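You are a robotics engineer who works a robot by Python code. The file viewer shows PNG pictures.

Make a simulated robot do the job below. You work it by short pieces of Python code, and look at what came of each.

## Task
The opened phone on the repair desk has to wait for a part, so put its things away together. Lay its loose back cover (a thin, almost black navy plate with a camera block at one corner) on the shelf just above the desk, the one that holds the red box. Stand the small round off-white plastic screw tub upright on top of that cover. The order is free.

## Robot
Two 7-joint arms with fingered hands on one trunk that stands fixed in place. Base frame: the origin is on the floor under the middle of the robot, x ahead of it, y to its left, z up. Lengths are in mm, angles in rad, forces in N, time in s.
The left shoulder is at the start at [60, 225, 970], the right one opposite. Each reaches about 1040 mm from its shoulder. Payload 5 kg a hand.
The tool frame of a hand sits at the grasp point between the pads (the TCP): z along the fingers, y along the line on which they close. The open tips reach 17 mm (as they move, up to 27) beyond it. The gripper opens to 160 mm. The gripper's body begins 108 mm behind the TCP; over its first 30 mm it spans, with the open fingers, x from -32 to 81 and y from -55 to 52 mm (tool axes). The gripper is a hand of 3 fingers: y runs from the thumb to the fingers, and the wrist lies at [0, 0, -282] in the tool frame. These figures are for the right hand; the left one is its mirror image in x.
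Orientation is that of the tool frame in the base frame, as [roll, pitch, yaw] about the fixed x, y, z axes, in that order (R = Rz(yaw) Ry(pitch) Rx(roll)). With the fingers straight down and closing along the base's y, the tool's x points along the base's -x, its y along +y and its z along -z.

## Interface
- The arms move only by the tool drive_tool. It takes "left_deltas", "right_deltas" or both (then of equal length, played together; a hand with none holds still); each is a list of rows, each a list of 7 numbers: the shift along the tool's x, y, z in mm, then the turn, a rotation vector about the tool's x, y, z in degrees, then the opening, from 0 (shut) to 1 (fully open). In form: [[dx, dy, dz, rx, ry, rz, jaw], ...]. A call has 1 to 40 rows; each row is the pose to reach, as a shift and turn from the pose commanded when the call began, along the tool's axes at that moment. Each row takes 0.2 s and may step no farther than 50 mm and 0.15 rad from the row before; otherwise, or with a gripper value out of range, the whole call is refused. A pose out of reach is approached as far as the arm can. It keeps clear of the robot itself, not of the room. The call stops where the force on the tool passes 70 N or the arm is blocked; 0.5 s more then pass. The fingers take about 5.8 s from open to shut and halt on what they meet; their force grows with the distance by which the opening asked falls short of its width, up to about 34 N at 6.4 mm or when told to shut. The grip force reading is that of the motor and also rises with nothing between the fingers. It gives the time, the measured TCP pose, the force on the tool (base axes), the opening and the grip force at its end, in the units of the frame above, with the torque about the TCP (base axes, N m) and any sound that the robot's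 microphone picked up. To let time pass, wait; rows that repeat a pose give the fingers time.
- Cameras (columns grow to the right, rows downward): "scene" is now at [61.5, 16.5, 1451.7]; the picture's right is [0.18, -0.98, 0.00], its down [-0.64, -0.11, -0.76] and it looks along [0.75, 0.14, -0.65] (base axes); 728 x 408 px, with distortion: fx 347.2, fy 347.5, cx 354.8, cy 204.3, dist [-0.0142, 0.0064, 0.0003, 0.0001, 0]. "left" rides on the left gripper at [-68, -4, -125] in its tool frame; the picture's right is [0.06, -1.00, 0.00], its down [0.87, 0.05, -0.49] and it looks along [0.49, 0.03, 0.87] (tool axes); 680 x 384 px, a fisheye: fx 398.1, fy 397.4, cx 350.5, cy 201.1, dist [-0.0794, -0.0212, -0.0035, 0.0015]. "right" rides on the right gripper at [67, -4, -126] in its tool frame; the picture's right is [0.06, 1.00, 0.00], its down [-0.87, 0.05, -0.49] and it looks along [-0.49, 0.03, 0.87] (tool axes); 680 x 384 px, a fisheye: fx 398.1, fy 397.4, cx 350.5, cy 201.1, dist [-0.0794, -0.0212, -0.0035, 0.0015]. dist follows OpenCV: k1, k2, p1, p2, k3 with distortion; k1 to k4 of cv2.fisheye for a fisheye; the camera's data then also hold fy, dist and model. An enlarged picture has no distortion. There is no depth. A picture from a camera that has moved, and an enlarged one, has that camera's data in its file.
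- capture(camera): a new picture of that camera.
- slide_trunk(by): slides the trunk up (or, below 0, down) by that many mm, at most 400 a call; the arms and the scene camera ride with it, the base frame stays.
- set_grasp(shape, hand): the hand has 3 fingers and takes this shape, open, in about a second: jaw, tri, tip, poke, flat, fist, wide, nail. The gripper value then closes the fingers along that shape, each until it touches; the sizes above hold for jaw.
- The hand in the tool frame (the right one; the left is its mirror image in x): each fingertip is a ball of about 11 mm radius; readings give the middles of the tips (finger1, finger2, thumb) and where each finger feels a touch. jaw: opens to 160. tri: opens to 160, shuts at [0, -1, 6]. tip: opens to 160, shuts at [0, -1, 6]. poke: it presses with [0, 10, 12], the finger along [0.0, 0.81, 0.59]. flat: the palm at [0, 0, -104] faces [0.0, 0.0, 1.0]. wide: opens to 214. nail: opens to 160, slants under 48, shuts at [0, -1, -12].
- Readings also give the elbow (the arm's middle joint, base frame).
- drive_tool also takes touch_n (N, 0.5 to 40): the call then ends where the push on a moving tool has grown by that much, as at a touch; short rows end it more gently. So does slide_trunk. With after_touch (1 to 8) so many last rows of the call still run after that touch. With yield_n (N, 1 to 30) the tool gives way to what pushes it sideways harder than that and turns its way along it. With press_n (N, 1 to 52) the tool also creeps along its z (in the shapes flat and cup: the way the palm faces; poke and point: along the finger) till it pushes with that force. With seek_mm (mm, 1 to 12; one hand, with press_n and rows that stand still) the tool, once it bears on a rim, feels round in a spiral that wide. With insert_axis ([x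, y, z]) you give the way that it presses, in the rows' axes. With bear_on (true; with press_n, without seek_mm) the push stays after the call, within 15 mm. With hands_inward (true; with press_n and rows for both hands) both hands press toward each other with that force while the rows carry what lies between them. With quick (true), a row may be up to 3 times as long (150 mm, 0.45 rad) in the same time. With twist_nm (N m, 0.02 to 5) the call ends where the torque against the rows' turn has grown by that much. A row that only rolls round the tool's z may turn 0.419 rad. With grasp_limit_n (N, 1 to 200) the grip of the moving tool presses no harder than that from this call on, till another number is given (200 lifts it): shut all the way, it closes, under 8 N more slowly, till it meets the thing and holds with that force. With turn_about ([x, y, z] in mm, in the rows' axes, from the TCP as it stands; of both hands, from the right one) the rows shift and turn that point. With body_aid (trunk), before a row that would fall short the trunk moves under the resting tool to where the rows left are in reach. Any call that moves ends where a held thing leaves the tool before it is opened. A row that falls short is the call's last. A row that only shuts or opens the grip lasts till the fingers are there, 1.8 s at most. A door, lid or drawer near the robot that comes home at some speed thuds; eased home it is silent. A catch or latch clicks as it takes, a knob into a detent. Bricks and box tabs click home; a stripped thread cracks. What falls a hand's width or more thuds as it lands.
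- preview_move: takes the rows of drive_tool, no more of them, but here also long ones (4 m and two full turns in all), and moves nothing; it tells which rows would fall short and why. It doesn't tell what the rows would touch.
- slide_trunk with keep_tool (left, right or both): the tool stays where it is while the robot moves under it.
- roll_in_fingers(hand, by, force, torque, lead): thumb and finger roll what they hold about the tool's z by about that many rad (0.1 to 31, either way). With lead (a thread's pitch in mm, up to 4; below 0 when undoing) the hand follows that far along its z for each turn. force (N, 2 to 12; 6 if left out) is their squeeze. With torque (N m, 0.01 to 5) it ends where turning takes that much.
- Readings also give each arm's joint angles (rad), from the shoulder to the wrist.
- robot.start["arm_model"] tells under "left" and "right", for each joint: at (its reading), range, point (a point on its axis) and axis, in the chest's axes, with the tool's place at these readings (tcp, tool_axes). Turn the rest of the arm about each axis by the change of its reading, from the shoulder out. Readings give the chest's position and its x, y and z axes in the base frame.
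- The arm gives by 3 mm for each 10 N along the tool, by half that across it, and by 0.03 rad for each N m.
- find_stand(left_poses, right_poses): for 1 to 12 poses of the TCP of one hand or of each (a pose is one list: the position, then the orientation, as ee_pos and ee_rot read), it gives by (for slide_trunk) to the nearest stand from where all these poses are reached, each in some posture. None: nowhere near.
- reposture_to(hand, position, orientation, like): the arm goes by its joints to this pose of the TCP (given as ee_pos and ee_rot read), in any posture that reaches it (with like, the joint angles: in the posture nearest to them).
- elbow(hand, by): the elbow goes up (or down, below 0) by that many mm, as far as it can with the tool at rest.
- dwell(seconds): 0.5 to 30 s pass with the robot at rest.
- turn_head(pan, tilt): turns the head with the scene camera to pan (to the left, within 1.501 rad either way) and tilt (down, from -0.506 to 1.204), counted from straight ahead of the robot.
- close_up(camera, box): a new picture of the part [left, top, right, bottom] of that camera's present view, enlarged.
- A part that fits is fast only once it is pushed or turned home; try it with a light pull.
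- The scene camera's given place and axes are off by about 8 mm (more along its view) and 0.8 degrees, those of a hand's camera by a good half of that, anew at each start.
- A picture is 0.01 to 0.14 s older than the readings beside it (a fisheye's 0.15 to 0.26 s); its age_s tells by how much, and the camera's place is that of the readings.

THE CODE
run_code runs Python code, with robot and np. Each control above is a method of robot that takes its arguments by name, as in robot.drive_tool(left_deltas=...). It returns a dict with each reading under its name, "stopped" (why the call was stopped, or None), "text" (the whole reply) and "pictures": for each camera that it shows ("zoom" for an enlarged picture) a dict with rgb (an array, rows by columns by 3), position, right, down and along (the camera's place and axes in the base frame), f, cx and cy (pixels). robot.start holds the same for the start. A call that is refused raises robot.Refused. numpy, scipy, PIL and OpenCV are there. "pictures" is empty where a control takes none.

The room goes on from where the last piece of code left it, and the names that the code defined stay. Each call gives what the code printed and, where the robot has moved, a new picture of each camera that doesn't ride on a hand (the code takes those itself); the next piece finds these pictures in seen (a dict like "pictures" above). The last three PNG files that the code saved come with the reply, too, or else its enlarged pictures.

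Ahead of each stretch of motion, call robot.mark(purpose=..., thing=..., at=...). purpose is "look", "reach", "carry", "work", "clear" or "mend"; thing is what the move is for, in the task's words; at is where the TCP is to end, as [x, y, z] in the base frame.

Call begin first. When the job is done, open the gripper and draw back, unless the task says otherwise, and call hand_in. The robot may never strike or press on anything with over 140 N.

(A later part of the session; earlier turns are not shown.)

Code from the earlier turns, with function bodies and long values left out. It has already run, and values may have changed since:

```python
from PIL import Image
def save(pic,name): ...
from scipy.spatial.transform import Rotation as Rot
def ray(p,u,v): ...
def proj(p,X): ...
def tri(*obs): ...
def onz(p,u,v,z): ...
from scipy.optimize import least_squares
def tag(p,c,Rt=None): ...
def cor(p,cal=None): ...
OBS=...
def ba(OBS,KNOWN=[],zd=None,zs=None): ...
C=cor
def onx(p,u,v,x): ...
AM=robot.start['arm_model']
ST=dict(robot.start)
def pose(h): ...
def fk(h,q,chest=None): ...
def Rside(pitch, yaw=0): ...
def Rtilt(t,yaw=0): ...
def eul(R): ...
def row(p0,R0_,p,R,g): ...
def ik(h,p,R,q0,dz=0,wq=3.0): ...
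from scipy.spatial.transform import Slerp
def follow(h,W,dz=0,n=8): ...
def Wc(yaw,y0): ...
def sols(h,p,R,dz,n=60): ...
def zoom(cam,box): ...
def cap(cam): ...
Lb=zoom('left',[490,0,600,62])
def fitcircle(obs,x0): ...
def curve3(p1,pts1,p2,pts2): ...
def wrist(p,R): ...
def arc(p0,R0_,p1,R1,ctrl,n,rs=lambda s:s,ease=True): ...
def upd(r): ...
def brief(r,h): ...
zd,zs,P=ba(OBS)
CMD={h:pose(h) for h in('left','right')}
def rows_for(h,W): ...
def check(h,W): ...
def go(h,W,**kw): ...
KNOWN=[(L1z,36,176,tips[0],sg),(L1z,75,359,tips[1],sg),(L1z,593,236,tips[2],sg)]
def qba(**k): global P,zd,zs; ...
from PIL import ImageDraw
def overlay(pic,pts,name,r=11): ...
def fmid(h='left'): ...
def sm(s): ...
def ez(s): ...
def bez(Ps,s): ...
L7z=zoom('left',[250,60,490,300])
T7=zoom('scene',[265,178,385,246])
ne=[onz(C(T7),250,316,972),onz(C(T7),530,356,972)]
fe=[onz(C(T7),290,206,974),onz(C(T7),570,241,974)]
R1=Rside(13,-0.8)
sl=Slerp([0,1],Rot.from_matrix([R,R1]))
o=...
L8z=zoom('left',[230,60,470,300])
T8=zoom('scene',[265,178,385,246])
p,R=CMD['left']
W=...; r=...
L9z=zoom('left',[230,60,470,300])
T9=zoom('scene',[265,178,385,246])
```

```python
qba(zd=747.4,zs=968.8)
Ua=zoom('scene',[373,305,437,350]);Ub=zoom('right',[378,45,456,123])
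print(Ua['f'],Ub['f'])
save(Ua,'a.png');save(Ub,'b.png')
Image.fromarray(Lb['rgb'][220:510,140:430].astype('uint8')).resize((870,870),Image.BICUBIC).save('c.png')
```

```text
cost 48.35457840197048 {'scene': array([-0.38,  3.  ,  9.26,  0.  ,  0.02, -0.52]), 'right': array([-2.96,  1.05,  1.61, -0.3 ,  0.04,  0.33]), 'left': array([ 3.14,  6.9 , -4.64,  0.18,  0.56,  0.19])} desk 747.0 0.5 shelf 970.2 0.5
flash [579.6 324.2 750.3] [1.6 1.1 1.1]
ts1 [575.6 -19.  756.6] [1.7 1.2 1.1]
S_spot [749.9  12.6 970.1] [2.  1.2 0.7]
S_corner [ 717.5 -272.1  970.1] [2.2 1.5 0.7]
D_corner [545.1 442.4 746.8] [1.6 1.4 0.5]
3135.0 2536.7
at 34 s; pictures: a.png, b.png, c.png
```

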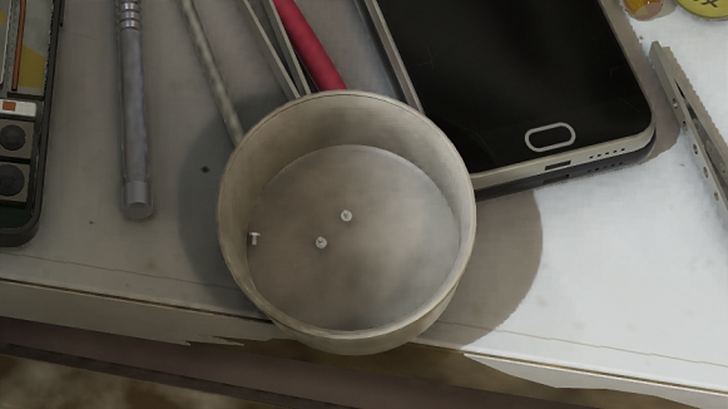

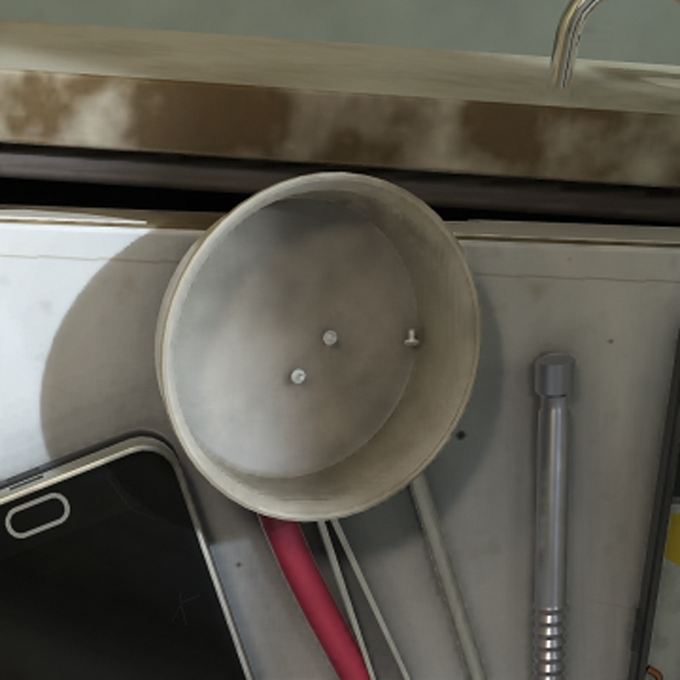

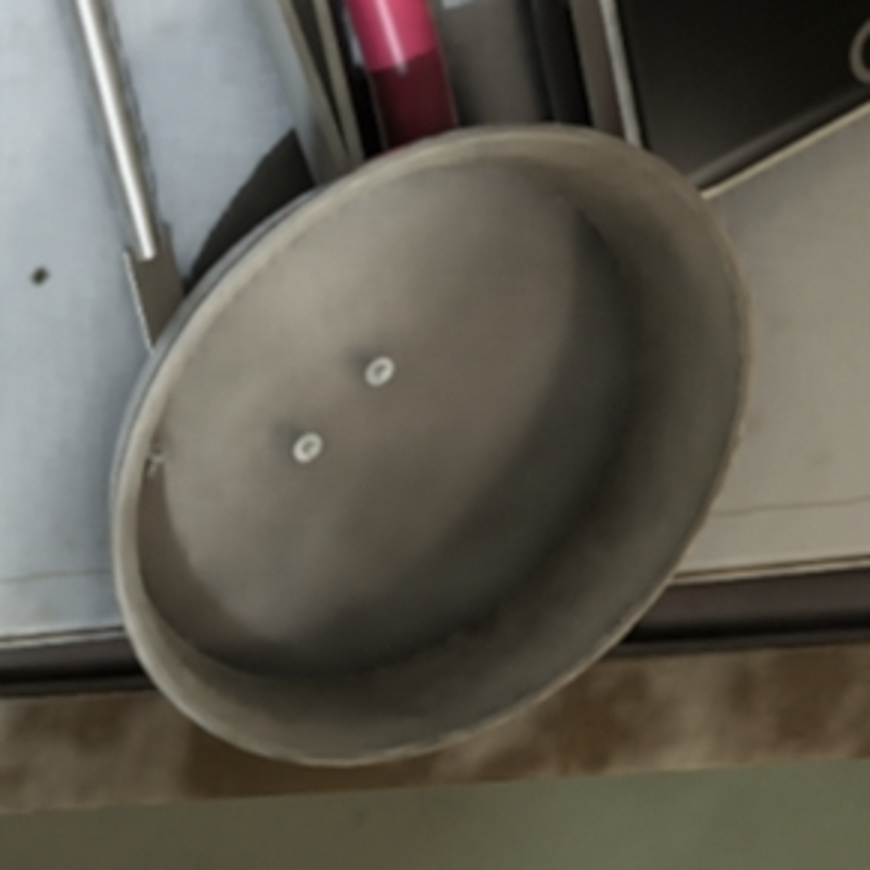

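```python
OBS['ts1']+=[(Ua,321,242),(Ub,330,338)];OBS['ts2']+=[(Ua,346,215),(Ub,298,376)];OBS['D_dot2']+=[(Ua,205,169),(Ub,461,435)]
qba(zd=747.4,zs=968.8)
rimA=[(Ua,*t) for t in [(217,215),(232,153),(275,108),(347,89),(415,107),(462,155),(477,213),(458,280),(405,325),(345,339),(280,322),(234,275)]]
rimB=[(Ub,*t) for t in [(162,360),(185,275),(240,205),(335,171),(420,198),(467,262),(481,335),(458,425),(395,495),(310,522),(230,500),(178,438)]]
rimL=[(Lb,140+(u+.5)/3-.5,220+(v+.5)/3-.5) for u,v in [(114,530),(160,375),(290,220),(410,148),(540,124),(680,172),(750,330),(715,500),(620,640),(480,735),(340,767),(190,710)]]
flA=[(Ua,*t) for t in [(247,240),(262,192),(300,157),(355,144),(410,160),(448,198),(461,240)]]
flB=[(Ub,*t) for t in [(340,204),(392,245),(416,310),(403,385),(360,447),(290,478),(225,463)]]
flL=[(Lb,140+(u+.5)/3-.5,220+(v+.5)/3-.5) for u,v in [(575,205),(632,300),(615,440),(540,565),(430,650),(320,678),(200,650),(145,575)]]
def fit3(sets,x0):
    def res(x):
        n=np.array([x[3],x[4],1]);n/=np.linalg.norm(n);out=[]
        for obs,c,rad in ((sets[0],x[:3],x[5]),(sets[1],x[:3]-n*x[6],x[7])):
            for p,u,v in obs:
                o,d=ray(C(p),u,v);X=o+d*((c-o)@n)/(d@n);out.append(np.linalg.norm(X-c)-rad)
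        return out
    s=least_squares(res,x0);print(s.x.round(3),np.round(s.fun,1));return s.x
TB=fit3([rimA+rimB+rimL,flA+flB+flL],[574,-24,778,0,0,39,25,33])
print('phone corner',tri((C(Ua),550,138),(C(Ub),38,516)),onz(C(Ub),165,445,764),onz(C(Ub),130,436,764),onz(C(Ub),0,485,764),onz(C(Ua),650,135,764))
print('driver end',tri((C(Ua),138,195),(C(Ub),554,375)))
```

```text
cost 51.708925267032484 {'scene': array([ 0.15,  3.68,  9.33,  0.05, -0.02, -0.52]), 'right': array([-2.85,  1.03,  1.69, -0.32,  0.04,  0.33]), 'left': array([ 3.18,  6.95, -4.69,  0.19,  0.55,  0.2 ])} desk 747.0 0.5 shelf 970.2 0.5
flash [579.7 324.3 750.4] [1.6 1.1 1.1]
ts1 [575.7 -19.  756.5] [1.7 1.1 1. ]
S_spot [750.1  12.7 970.1] [2.  1.1 0.7]
S_corner [ 717.7 -271.9  970.1] [2.2 1.5 0.7]
D_corner [545.3 442.6 746.9] [1.6 1.4 0.5]
[ 5.74366e+02 -2.42880e+01  7.77976e+02 -1.25000e-01  1.84000e-01
  3.80530e+01  2.29300e+01  3.15460e+01] [-0.3  0.   0.2 -0.1  0.3  0.4  0.2  0.2 -0.2  0.1  0.3 -0.2 -0.1 -0.5
  0.1  0.2  0.3 -0.2 -0.1  0.1  0.2  0.1  0.2 -0.   0.2 -0.1 -0.2  0.1
  0.  -0.  -0.8 -0.7  0.1  0.2  0.3 -0.4  0.1  0.2  0.  -0.   0.2  0.5
  0.6  0.3  0.2  0.1 -0.5 -0.   0.1 -0.5 -0.1 -0.  -0.5 -0.2  0.2 -0.1
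 -0.  -0.6]
phone corner (array([619.8, -84.5, 762.4]), [0.2, 0.2]) [600.9 -55.9 764. ] [599.2 -64.4 764. ] [612.5 -94.2 764. ] [ 625.3 -114.6  764. ]
driver end (array([582.3,  36.4, 753.1]), [0.5, 0.5])
at 34 s; pictures: none, as the robot has not moved
```

```python
Wa=zoom('scene',[470,0,670,150]);Wb=zoom('scene',[230,220,400,340])
def armov(pic,h,name):
    t,Rq,pts=fk(h,ST[h+'_joint angles']);q=C(pic)
    im=Image.fromarray(pic['rgb'].astype('uint8'));d=ImageDraw.Draw(im)
    X=pts[5];u,v=proj(q,X)[0]
    dirv=(X-q['position']);dirv/=np.linalg.norm(dirv);e1=np.cross(dirv,[0,0,1]);e1/=np.linalg.norm(e1);e2=np.cross(dirv,e1)
    for rr in (3,40,60,80):
        c=proj(q,[X+rr*(np.cos(a)*e1+np.sin(a)*e2) for a in np.linspace(0,2*np.pi,40)]);d.line([tuple(x) for x in c],fill=(255,0,255))
    ax=axes(h,ST[h+'_joint angles'])
    d.line([tuple(x) for x in proj(q,[X,X+80*ax[5]])],fill=(255,255,0),width=2);print(h,'axis6',ax[5].round(2),'axis5',ax[4].round(2),X.round())
    im.save(name)
def axes(h,q):
    m=AM[h];R=np.eye(3);out=[]
    for i in range(7):
        ax=np.array(m['axis'][i]);ax=ax/np.linalg.norm(ax);out.append(R@ax);R=R@Rot.from_rotvec(ax*(q[i]-m['at'][i])).as_matrix()
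    return np.array(out)
armov(Wa,'right','a.png');armov(Wb,'left','b.png')
cov=[onz(C(T9),u,v,972) for u,v in [(284,150),(615,197),(584,305),(240,249)]];print(cov,np.mean(cov,0),'block',onz(C(T9),340,207,973))
```

```text
right axis6 [ 0.03  0.87 -0.5 ] axis5 [ 0.87  0.49 -0.1 ] [ 516. -127. 1524.]
left axis6 [-0.49  0.87  0.02] axis5 [-0.13  0.48  0.87] [ 483.  202. 1013.]
[array([807.3, 279. , 972. ]), array([803.8, 115.7, 972. ]), array([728.9, 117.8, 972. ]), array([735.1, 279.3, 972. ])] [768.775 197.95  972.   ] block [771.  241.3 973. ]
at 34 s; pictures: a.png, b.png
```

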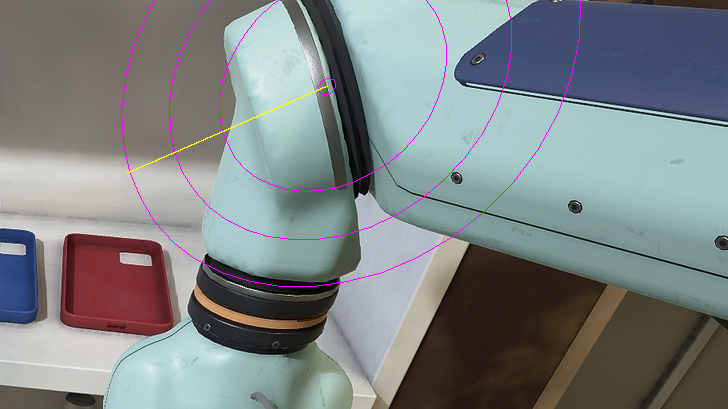

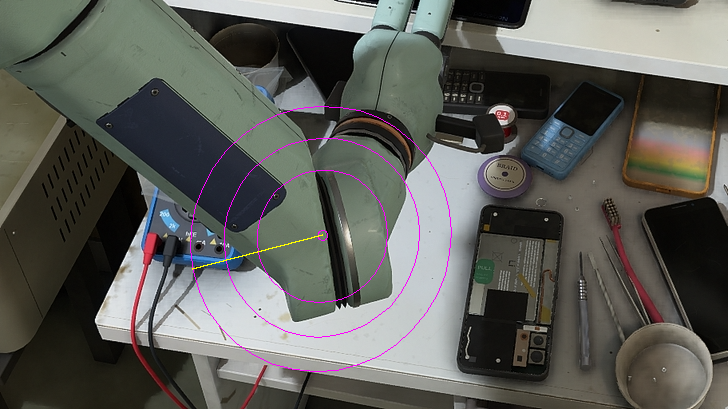

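```python
p,R=CMD['left'];R1=Rside(13,-35);sl=Slerp([0,1],Rot.from_matrix([R,R1]))
W=[(p+[0,0,5],R,0.32)]
for s in np.linspace(0,1,16)[1:]:
    e=ez(s);W.append((bez([p+[0,0,7],[650,198,972],[600,280,985],[560,420,990]],e),sl(sm(e)).as_matrix(),0.32+0.5*s))
check('left',W)
if robot.preview_move(left_deltas=rows_for('left',W))['text'].startswith('every'):
    robot.mark(purpose='clear',thing='back cover',at=[560,420,990])
    r=go('left',W)
T10=zoom('scene',[265,178,385,246]);save(T10,'c.png')
# plan of the tub grasp
nT=np.array([TB[3],TB[4],1]);nT/=np.linalg.norm(nT);baseT=TB[:3]-25*nT
ax=np.cross([0,0,1],nT);Rt=Rot.from_rotvec(ax/np.linalg.norm(ax)*np.arccos(nT[2])).as_matrix()
Rg_=Rt@Rtilt(33,45);pin=np.array([0,-0.5,5.5]);pg=baseT+20*nT-Rg_@pin
print('grasp',pg.round(1),[(pg+Rg_@t).round(1).tolist() for t in ([15,60,6],[-15,60,6],[0,-62,5],[15,46,6],[-15,46,6],[0,-48,5])])
CMD['right']=pose('right');p,R=CMD['right'];sl=Slerp([0,1],Rot.from_matrix([R,Rg_]))
appr=-(Rg_[:,2]-nT);appr/=np.linalg.norm(appr);ppre=pg+55*appr
WA=[(bez([p,[525,-110,1080],ppre+130*appr,ppre],ez(s)),sl(ez(s)).as_matrix(),0.63) for s in np.linspace(0,1,17)[1:]]
check('right',WA+[(pg,Rg_,0.63),(pg+[0,0,50],Rtilt(33,45),0.5),([640,100,1030],Rtilt(33,20),0.5),([765,180,1000],Rtilt(33,10),0.5)])
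print([w[0].round().tolist() for w in WA]);print([round(np.linalg.norm(wrist(w[0],w[1])-[60,-225,1150])) for w in WA])
```

```text
rows 16 max step [27.698  0.077] every row is in reach
t 38.0 stop None pos [561.  422.3 985.5] rot [1.802, 0.002, 0.964] F [0.5, 0.3, -0.5] w 109.3 ff 0.1
  tips [[570.6, 397.3, 1051.0], [587.4, 422.4, 1051.4], [551.4, 428.9, 916.1]] q [0.801, 0.579, -0.154, 2.053, -1.215, -1.443, 0.663] chest [0.4, -0.1, 1151.0]
  > left joints allow a turn about the tool's z of: [4.538, -2.269]
  asked [560. 420. 990.]
grasp [571.9 -26.1 777.6] [[525.3, 6.2, 752.3], [541.2, 26.9, 767.3], [617.4, -67.6, 786.6], [535.0, -3.4, 755.3], [550.9, 17.2, 770.2], [607.7, -58.0, 783.6]]
rows 20 max step [247.99    0.436] every row is in reach
[[517.0, -126.0, 1226.0], [518.0, -123.0, 1206.0], [518.0, -118.0, 1180.0], [519.0, -111.0, 1151.0], [520.0, -103.0, 1120.0], [521.0, -94.0, 1088.0], [522.0, -83.0, 1054.0], [523.0, -72.0, 1021.0], [525.0, -62.0, 989.0], [528.0, -52.0, 958.0], [531.0, -44.0, 929.0], [536.0, -37.0, 902.0], [541.0, -33.0, 878.0], [546.0, -30.0, 858.0], [551.0, -28.0, 841.0], [554.0, -28.0, 830.0]]
[585, 568, 547, 524, 499, 475, 451, 430, 413, 399, 390, 385, 383, 384, 386, 389]
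at 38 s; pictures: scene, c.png
```

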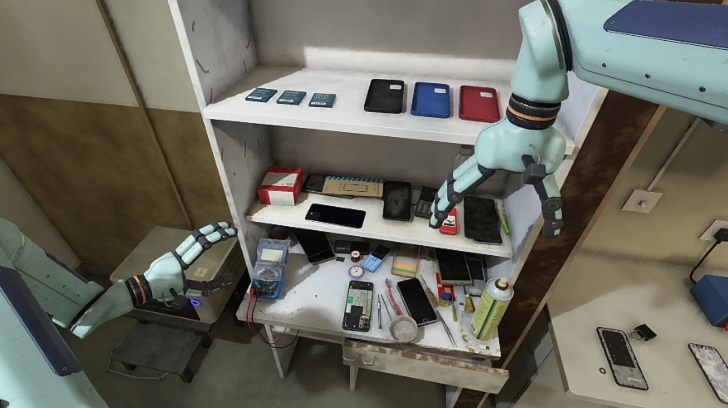

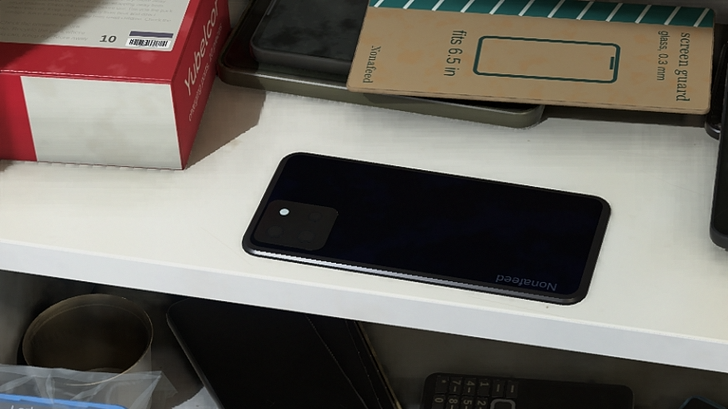

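```python
robot.mark(purpose='reach',thing='screw tub',at=pg.round().tolist())
r=go('right',WA)
print(ST['right_fingertips'])
R2=cap('right');save(R2,'a.png')
R2z=zoom('right',[170,0,530,300])
p,R=pose('right');tipsR=np.array(ST['right_fingertips'])@R.T+p
def circ(c,n,rad,k=24):
    e1=np.cross(n,[1,0,0]);e1/=np.linalg.norm(e1);e2=np.cross(n,e1);return [c+rad*(np.cos(a)*e1+np.sin(a)*e2) for a in np.linspace(0,2*np.pi,k,endpoint=False)]
def ov2(pic,tips,dots,name):
    overlay(pic,tips,name);im=Image.open(name);d=ImageDraw.Draw(im)
    for u,v in proj(C(pic),dots): d.ellipse([u-1.5,v-1.5,u+1.5,v+1.5],fill=(0,255,0))
    im.save(name)
ov2(R2z,tipsR,circ(TB[:3],nT,38)+[P['ts1'],P['ts2'],P['D_dot2']],'b.png')
T11=zoom('scene',[350,285,460,355]);ov2(T11,tipsR,circ(TB[:3],nT,38),'c.png')
```

```text
t 42.7 stop None pos [556.9 -26.6 829.6] rot [-2.892, 0.523, -2.229] F [-0.1, -0.2, -0.3] w 100.7 ff 0.1
  tips [[510.6, 5.7, 804.5], [527.1, 26.0, 818.9], [602.6, -68.0, 838.7]] q [-0.152, 0.876, 0.122, 2.271, -2.796, 0.651, 0.161] chest [0.3, 0.1, 1151.0]
  > right joints allow a turn about the tool's z of: [4.363, -3.316]
  asked [554.4 -27.7 829.7]
[[14.9, 59.7, 5.8], [-14.9, 59.2, 6.5], [-0.4, -62.1, 5.2]]
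at 43 s; pictures: scene, a.png, b.png, c.png
```

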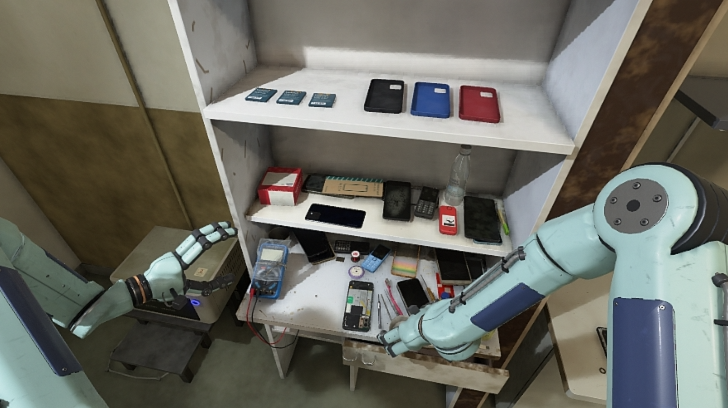

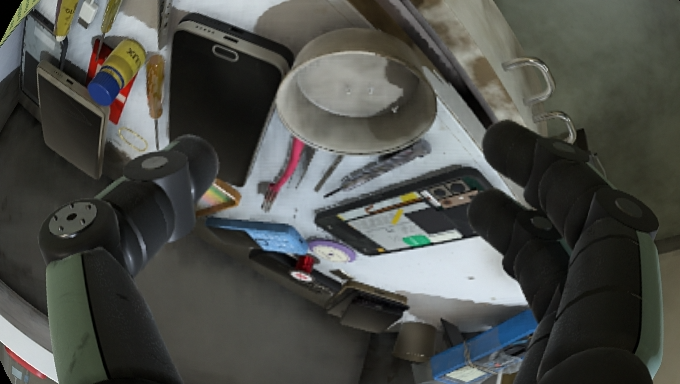

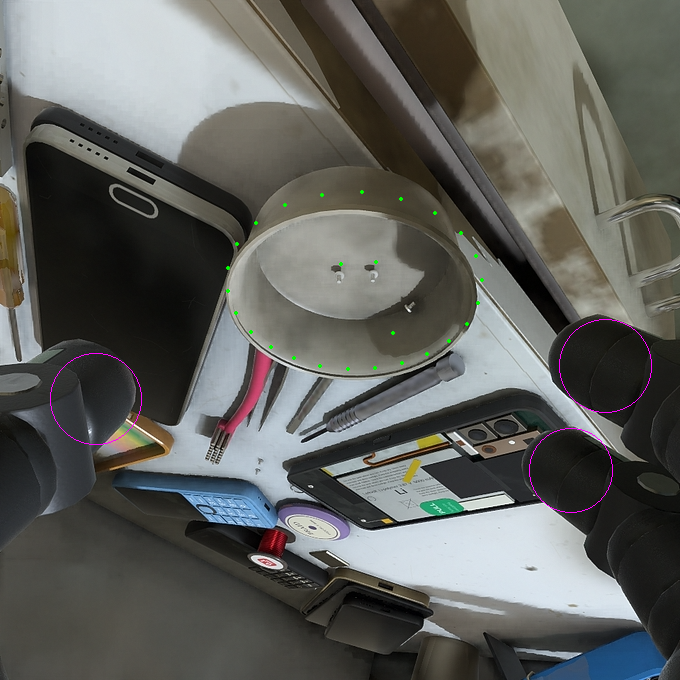

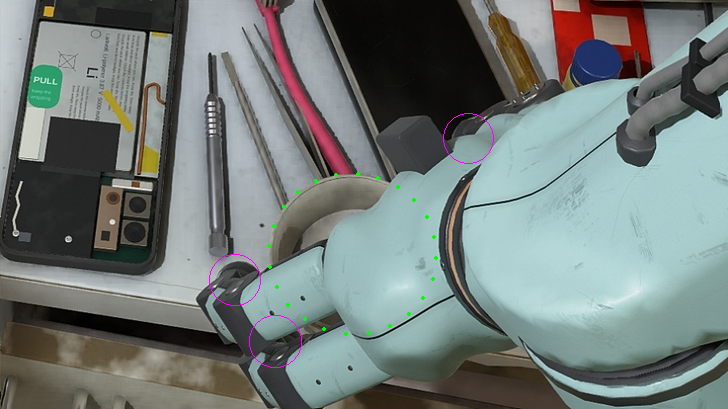

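```python
Va=zoom('right',[265,10,450,175]);Vb=zoom('right',[440,105,580,250]);Vc=zoom('right',[120,105,260,245])
save(Va,'a.png');overlay(Vb,tipsR,'b.png');overlay(Vc,tipsR,'c.png')
print(proj(C(Vb),tipsR[:2]),proj(C(Vc),tipsR[2]))
```

```text
[[313.01949267 249.77556748]
 [228.77336011 504.93026762]] [[418.95218068 341.89195122]]
at 43 s; pictures: a.png, b.png, c.png
```

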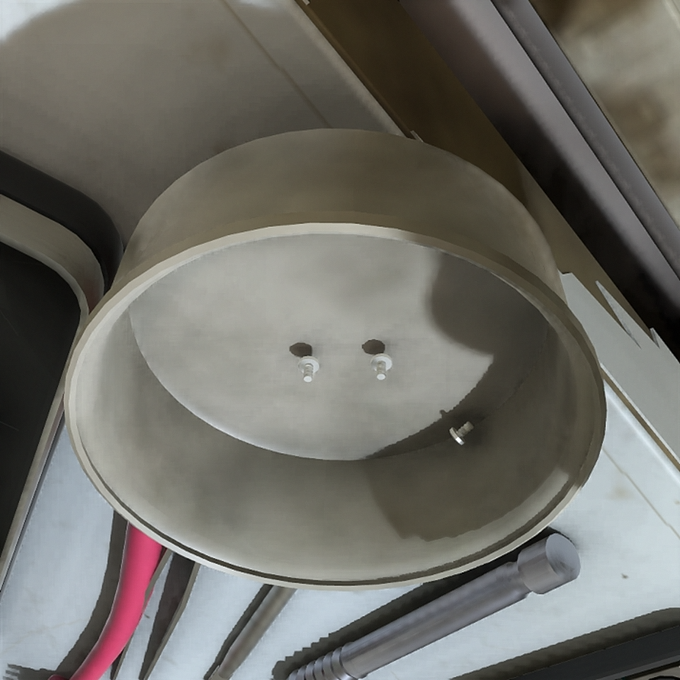

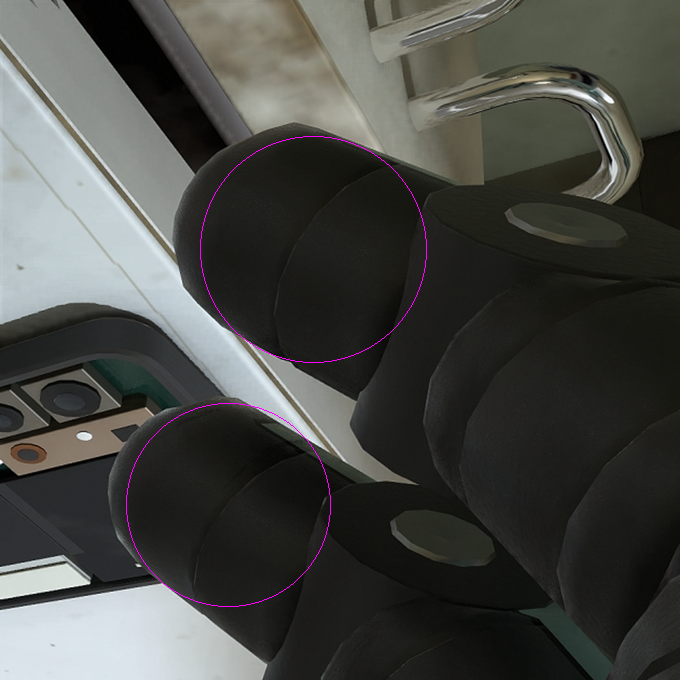

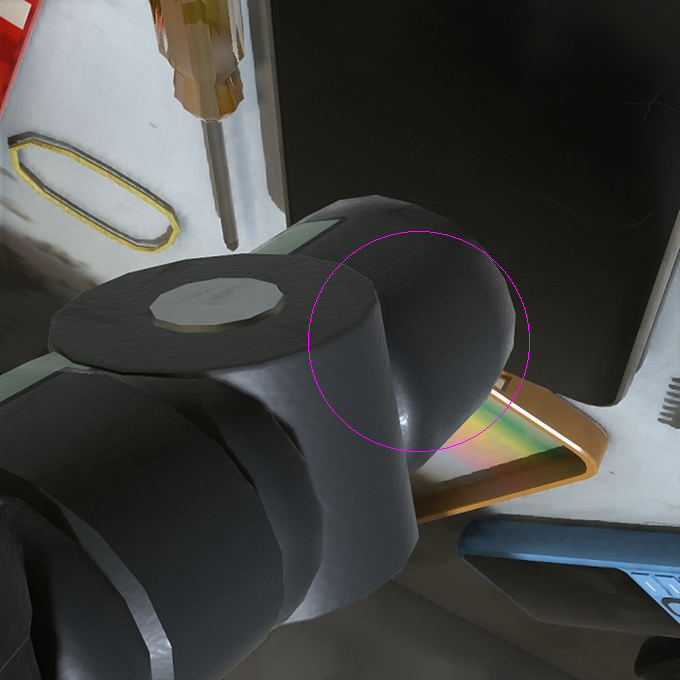

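```python
KNOWN+= [(Vb,295,238,tipsR[0],np.array([5.,10])),(Vb,216,498,tipsR[1],np.array([5.,10])),(Vc,397,322,tipsR[2],np.array([5.,12]))]
OBS['ts1'].append((Va,381,369));OBS['ts2'].append((Va,307,372));OBS['fl2'].append((Vb,84,436));OBS['D_stain'].append((R2z,531,569))
qba(zd=747.4,zs=968.8)
rimV=[(Va,*t) for t in [(64,400),(85,328),(140,268),(230,226),(330,212),(440,228),(530,272),(585,335),(606,410),(583,487),(520,545),(420,583),(320,590),(210,570),(120,512),(78,455)]]
flV=[(Va,*t) for t in [(131,320),(160,382),(230,437),(330,460),(420,448)]]
bsV=[(Va,*t) for t in [(135,228),(180,179),(250,141),(330,128),(420,141),(490,178),(535,222)]]
TB=fit3([rimA+rimB+rimL+rimV+rimV,flA+flB+flL+flV],TB)
nT=np.array([TB[3],TB[4],1]);nT/=np.linalg.norm(nT)
def resb(x):
    c=TB[:3]-nT*x[0];return [np.linalg.norm((lambda o,d:o+d*((c-o)@nT)/(d@nT))(*ray(C(p),u,v))-c)-x[1] for p,u,v in bsV]
s=least_squares(resb,[25,33]);print('base',s.x,s.fun.round(1));HT,RB=s.x
print('lowest',TB[2]-nT[2]*HT-RB*np.hypot(nT[0],nT[1]))
```

```text
cost 73.99949371334867 {'scene': array([-2.530e+00,  1.630e+00,  1.135e+01,  1.000e-02,  1.000e-02,
flash [580.6 326.5 752.5] [0.8 0.8 1. ]
ts1 [575.7 -15.8 759.2] [0.6 0.6 0.7]
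S_spot [750.6  15.3 970.5] [1.2 0.8 0.7]
S_corner [ 717.2 -268.6  970.6] [1.4 0.9 0.7]
D_corner [547.  445.6 747.7] [1.  1.  0.4]
[ 5.74422e+02 -2.13300e+01  7.79244e+02 -1.29000e-01  1.69000e-01
  3.78490e+01  2.24150e+01  3.14130e+01] [ 0.   0.4  0.6  0.5  0.8  0.6  0.1 -0.2 -0.8 -0.4  0.1 -0.1 -0.3 -0.8
 -0.1  0.2  0.4 -0.1  0.   0.3  0.3  0.2  0.2 -0.2  0.3  0.  -0.2  0.1
  0.1  0.1 -0.5 -0.3  0.4  0.4  0.4 -0.3 -0.4 -0.4  0.   0.3  0.4  0.4
  0.2 -0.4 -0.5 -0.   0.1  0.1 -0.1  0.4 -0.7 -0.7 -0.4 -0.4  0.   0.3
  0.4  0.4  0.2 -0.4 -0.5 -0.   0.1  0.1 -0.1  0.4 -0.7 -0.7 -0.   0.
 -0.   0.1  0.4  0.8  0.8  0.3  0.1 -0.1 -0.7 -0.2  0.1 -0.5  0.   0.2
 -0.2  0.2  0.4 -0.  -0.  -0.7 -0.6 -0.4  0.1  0.1 -0.1]
base [22.27848588 32.3635675 ] [ 0.1 -0.1  0.1  0.1  0.  -0.2  0. ]
lowest 750.7140543898289
at 43 s; pictures: none, as the robot has not moved
```

```python
ax=np.cross([0,0,1],nT);Rt=Rot.from_rotvec(ax/np.linalg.norm(ax)*np.arccos(nT[2])).as_matrix()
Rg_=Rt@Rtilt(33,45);pin=np.array([0,-0.3,5.8]);pg=TB[:3]-5.5*nT-Rg_@pin
p,R=CMD['right'];sl=Slerp([0,1],Rot.from_matrix([R,Rg_]))
W=[(p+(pg-p)*ez(s),sl(s).as_matrix(),0.63-0.06*s) for s in np.linspace(0,1,7)[1:]]
check('right',W+[(pg+[0,0,50],Rtilt(33,45),0.5),([640,100,1030],Rtilt(33,20),0.5),([765,180,1000],Rtilt(33,10),0.5)])
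if robot.preview_move(right_deltas=rows_for('right',W))['text'].startswith('every'):
    robot.mark(purpose='reach',thing='screw tub',at=pg.round().tolist())
    r=go('right',W)
    p,R=pose('right');tipsR=np.array(ST['right_fingertips'])@R.T+p
    print('tips below rim',((TB[:3]-tipsR)@nT).round(1),'err tool',(R.T@(pg-p)).round(1))
    R3z=zoom('right',[190,30,530,300]);ov2(R3z,tipsR,circ(TB[:3],nT,38),'b.png')
```

```text
rows 9 max step [245.764   0.436] every row is in reach
t 44.4 stop None pos [570.2 -25.9 777.2] rot [-2.9, 0.528, -2.225] F [1.0, 0.9, 0.0] w 91.0 ff 0.0
  tips [[526.0, 4.2, 752.8], [541.7, 24.9, 768.3], [612.4, -64.6, 784.6]] q [-0.009, 1.025, 0.213, 2.187, -2.852, 0.737, 0.038] chest [0.4, 0.0, 1151.1]
  > right joints allow a turn about the tool's z of: [4.189, -2.967]
  asked [572.1 -23.5 778.6]
tips below rim [15.5 -1.   6.7] err tool [-3.4  0.1  0.3]
at 44 s; pictures: scene, b.png
```

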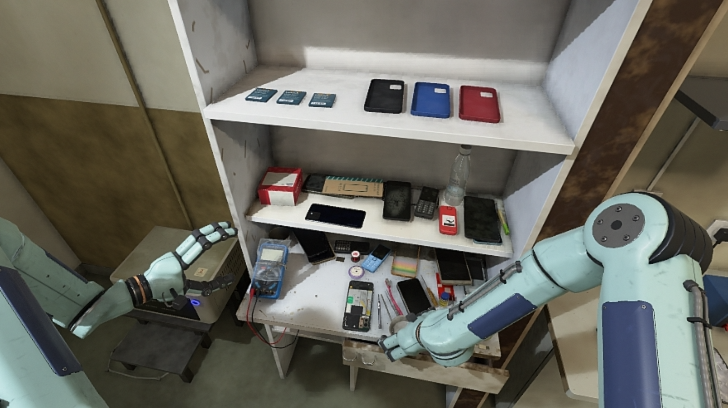

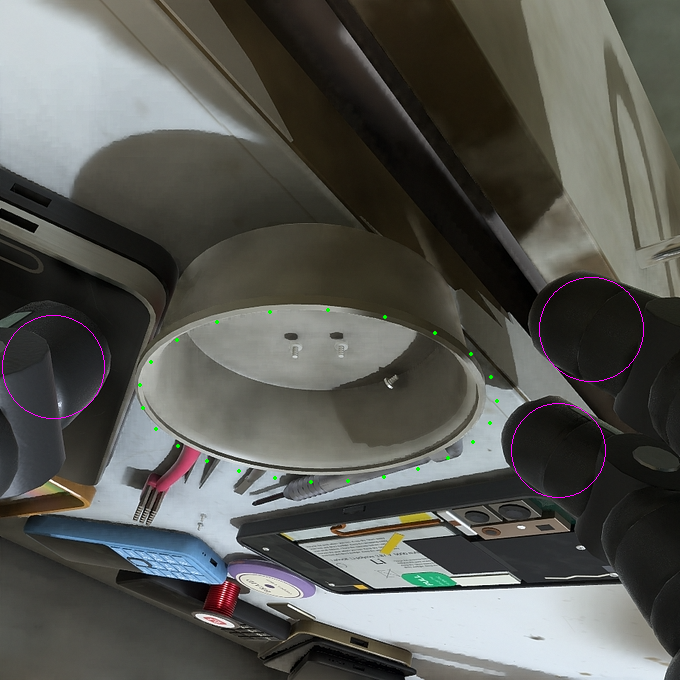

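```python
p,R=CMD['right'];q=p+[0.9,0.9,0]
r=go('right',[(q,R,0.5),(q,R,0.0),(q,R,0.0)],grasp_limit_n=7)
print(ST['right_fingertips'])
p,R=pose('right');tipsR=np.array(ST['right_fingertips'])@R.T+p
R4z=zoom('right',[190,30,530,300]);save(R4z,'b.png')
```

```text
t 46.5 stop None pos [572.4 -24.1 778.3] rot [-2.9, 0.528, -2.225] F [-0.4, 0.7, 0.6] w 65.4 ff 6.8
  tips [[540.1, -5.3, 757.5], [551.8, 18.5, 771.2], [605.7, -54.4, 783.8]] q [-0.01, 1.023, 0.213, 2.185, -2.847, 0.733, 0.038] chest [0.4, 0.0, 1151.1]
  > left_mean force: [0.01, 0.36, -0.06]
  > right_mean force: [-0.08, 0.33, -0.11]
  > right_touch: [[11.6, 31.4, 6.5], [-14.1, 36.2, 4.8], [-2.5, -35.5, 4.0]]
  > right joints allow a turn about the tool's z of: [4.189, -2.967]
  asked [571.1 -25.  777.2]
[[14.6, 39.7, 6.2], [-14.8, 45.1, 6.2], [0.5, -45.2, 4.3]]
at 47 s; pictures: scene, b.png
```

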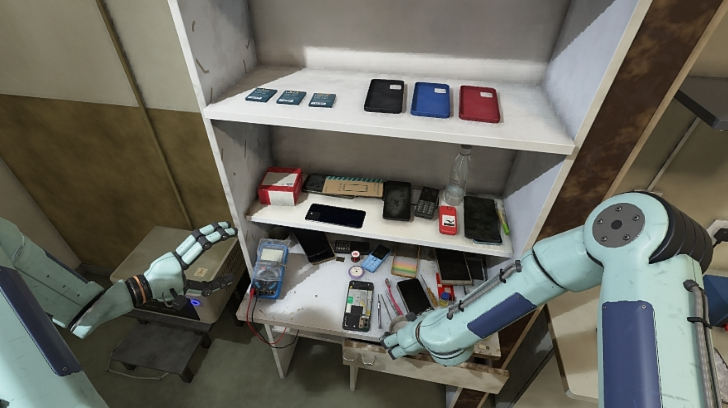

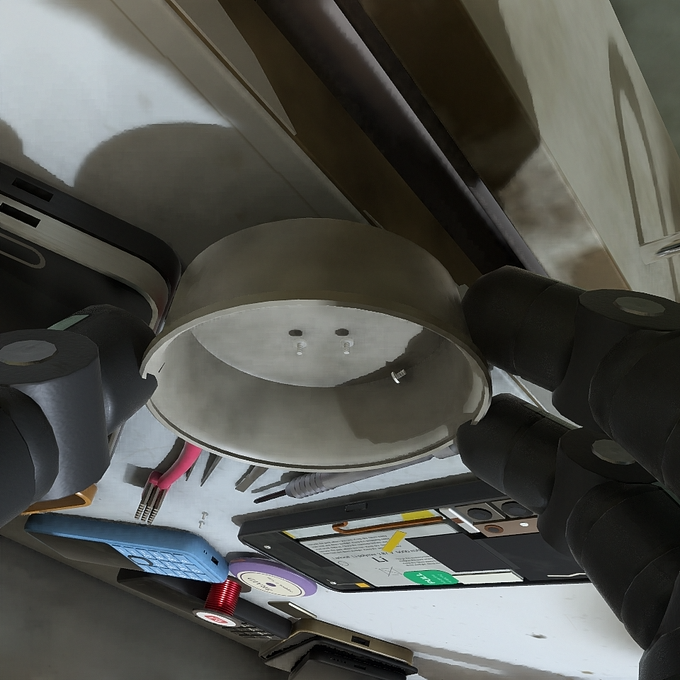

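```python
p,R=CMD['right'];R1=Rtilt(33,42);sl=Slerp([0,1],Rot.from_matrix([R,R1]))
W=[(p+np.array([0,6*s*s,70*ez(s)]),sl(sm(s)).as_matrix(),0.0) for s in np.linspace(0,1,8)[1:]]
check('right',W)
robot.mark(purpose='carry',thing='screw tub',at=[765,180,995])
r=go('right',W)
print(ST['right_fingertips'])
R5z=zoom('right',[190,30,530,300]);save(R5z,'b.png')
R5y=zoom('right',[240,70,470,260]);save(R5y,'c.png')
```

```text
rows 7 max step [12.967  0.046] every row is in reach
t 48.3 stop None pos [571.2 -16.9 848.3] rot [3.14, 0.579, -2.41] F [-0.1, -0.5, 0.6] w 58.1 ff 7.5
  tips [[538.4, 6.2, 835.2], [556.9, 21.2, 852.3], [600.4, -46.5, 845.2]] q [0.113, 0.853, 0.351, 2.192, -2.597, 0.443, 0.045] chest [0.4, 0.2, 1151.4]
  > right_touch: [[10.8, 30.5, 6.9], [-8.9, 38.0, 17.0], [-0.9, -32.2, 6.7]]
  > right joints allow a turn about the tool's z of: [4.538, -3.316]
  asked [572.4 -18.1 848.3]
[[14.7, 39.1, 6.1], [-14.6, 37.9, 4.8], [0.1, -41.5, 3.6]]
at 48 s; pictures: scene, b.png, c.png
```

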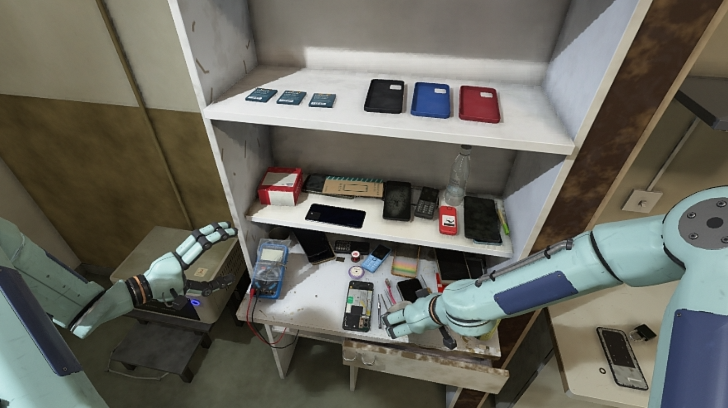

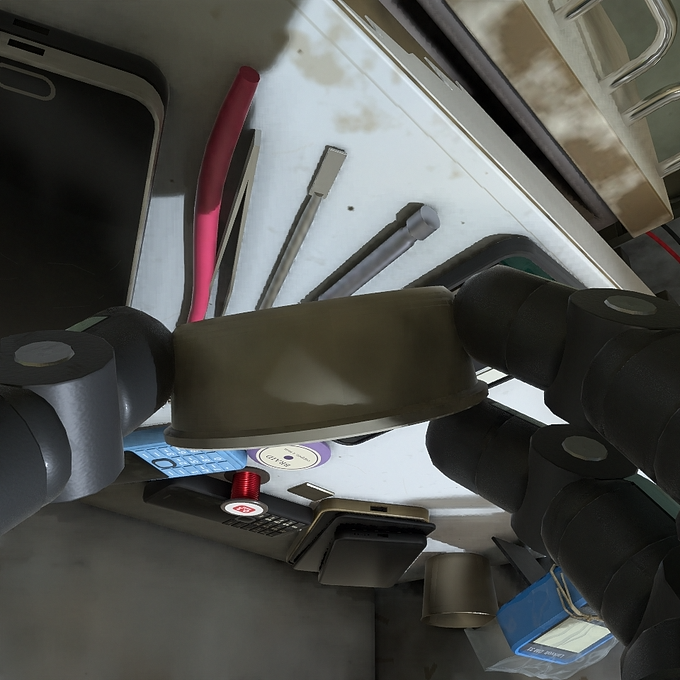

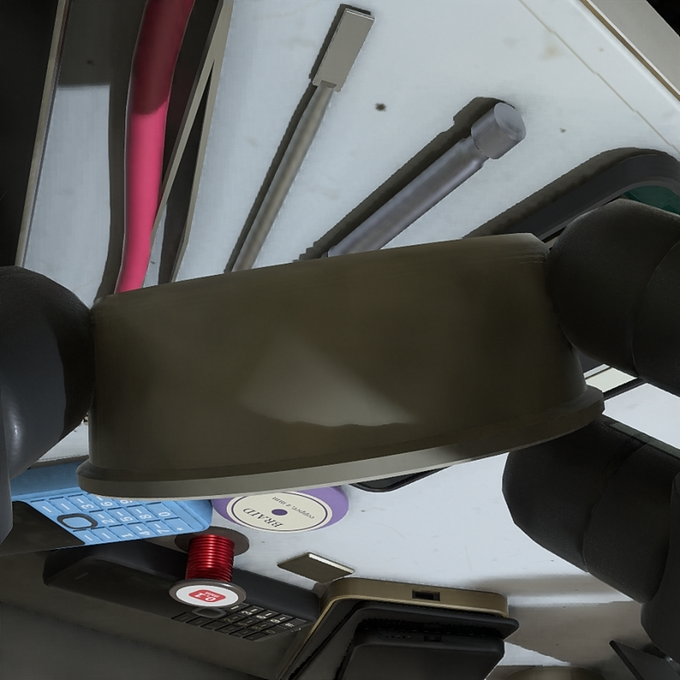

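```python
p,R=pose('right');tipsR=np.array(ST['right_fingertips'])@R.T+p
def tubfit(rim,base,sil,x0,H=23.0,Rr_=37.9,Rb_=32.2):
    def dist(pic,c,n,rad,u,v):
        pts=proj(C(pic),circ(c,n,rad,120));a=pts;b=np.roll(pts,-1,0);d=b-a;t=np.clip(((np.array([u,v])-a)*d).sum(1)/(d*d).sum(1),0,1)
        return np.linalg.norm(a+t[:,None]*d-[u,v],axis=1).min()
    def res(x):
        n=np.array([x[3],x[4],1]);n/=np.linalg.norm(n)
        out=[dist(q,x[:3],n,Rr_,u,v) for q,u,v in rim]+[dist(q,x[:3]-H*n,n,Rb_,u,v) for q,u,v in base]
        for q,which,side,u,v in sil:
            pts=proj(C(q),circ(x[:3]-(H*n if which=='b' else 0),n,Rb_ if which=='b' else Rr_,720));e=pts[np.argmax(side*pts[:,0])];out+=[e[0]-u]
        return out
    s=least_squares(res,x0,diff_step=1e-5);n=np.array([s.x[3],s.x[4],1]);n/=np.linalg.norm(n)
    print(s.x[:3].round(1),n.round(3),'tilt',np.degrees(np.arccos(n[2])).round(1),'rms',np.sqrt(np.mean(np.square(s.fun))).round(2));return s.x[:3],n
c5,n5=tubfit([(R5y,*t) for t in [(78,487),(130,498),(200,499),(300,490),(400,474),(500,451),(570,429),(605,410)]],[(R5y,*t) for t in [(97,299),(200,277),(300,260),(400,245),(480,235),(540,235)]],[(R5y,'r',-1,77,485),(R5y,'r',1,605,408),(R5y,'b',-1,94,303),(R5y,'b',1,546,240)],[578,-10,852,0.3,0.4])
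print('tips height over base',((tipsR-(c5-23*n5))@n5).round(1))
for t in tipsR:
    d=t-c5;d-=n5*(d@n5);print(d.round(1),np.linalg.norm(d).round(1))
print('tool frame',(R.T@(c5-p)).round(1),(R.T@n5).round(3))
ov2(R5y,tipsR,circ(c5,n5,37.9)+circ(c5-23*n5,n5,32.2),'a.png')
Lq=cap('left');print(proj(C(Lq),c5));save(Lq,'b.png')
R6y=zoom('right',[240,70,470,260]);save(R6y,'c.png')
```

```text
[579.9  -8.  844.4] [0.292 0.531 0.796] tilt 37.3 rms 5.31
tips height over base [11.1 38.1  9.2]
[-38.1  20.5   0.2] 43.2
[-27.4  21.2  -4.1] 34.9
[ 24.5 -31.1  11.8] 41.3
tool frame [-8.2  0.8 10. ] [-0.914  0.201 -0.353]
[[ 393.95737943 -177.76148328]]
at 48 s; pictures: a.png, b.png, c.png
```

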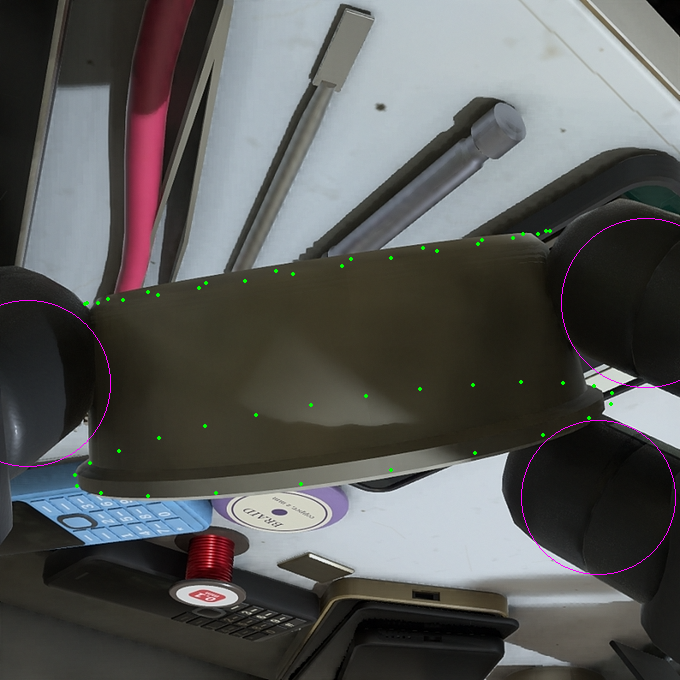

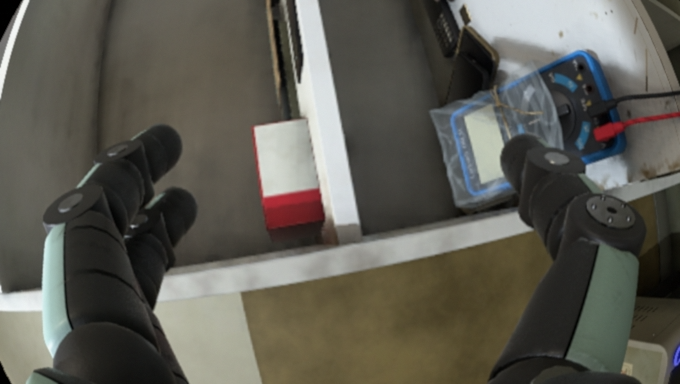

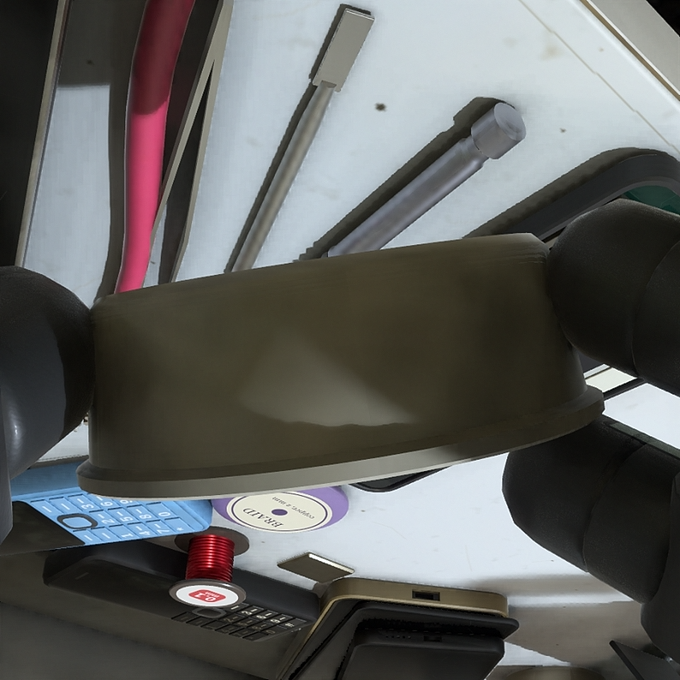

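```python
p,R=CMD['right']
ct=R.T@(c5-p);nt=R.T@n5
def level(R,nt,head=None):
    n=R@nt;ax=np.cross(n,[0,0,1]);Rl=Rot.from_rotvec(ax/np.linalg.norm(ax)*np.arccos(n[2])).as_matrix()@R
    h=np.degrees(np.arctan2(Rl[1,2],Rl[0,2]))
    return (Rl if head is None else Rot.from_euler('z',head-h,degrees=True).as_matrix()@Rl),h
print(level(R,nt)[1])
R1=level(R,nt,38)[0];sl=Slerp([0,1],Rot.from_matrix([R,R1]))
W=[(p+np.array([4,40,25])*ez(s),sl(ez(s)).as_matrix(),0.0) for s in np.linspace(0,1,11)[1:]]
R2_=level(R,nt,20)[0]
ext=[([610,110,980],level(R,nt,30)[0],0.0),([690,170,1025],R2_,0.0),([762,188,1010],R2_,0.0),([762,188,990],R2_,0.0)]
check('right',W);check('right',W+ext)
if robot.preview_move(right_deltas=rows_for('right',W+ext))['text'].startswith('every'):
    robot.mark(purpose='mend',thing='screw tub',at=W[-1][0].round().tolist())
    r=go('right',W)
    print(ST['right_fingertips'])
    R7=cap('right');save(R7,'a.png')
    T12=zoom('scene',[330,265,460,350]);save(T12,'b.png')
    R7y=zoom('right',[240,70,470,260]);save(R7y,'c.png')
```

```text
50.16318529213718
rows 10 max step [6.097 0.088] right hand would fall short: row 5, 6, 7, 8, 9, 10 (row 5: joint 5 at its end (1 is at the shoulder); short by 5.0 mm and 0.052 rad; another posture of the arm reaches the last pose; with body_aid the robot looks for a place from which the rows are in reach)
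rows 14 max step [141.942   0.175] right hand would fall short: row 5, 6, 7, 8, 9, 10, 11, 12, 13, 14 (row 5: joint 5 at its end (1 is at the shoulder); short by 5.0 mm and 0.052 rad; another posture of the arm reaches the last pose; with body_aid the robot looks for a place from which the rows are in reach)
at 48 s; pictures: scene
```

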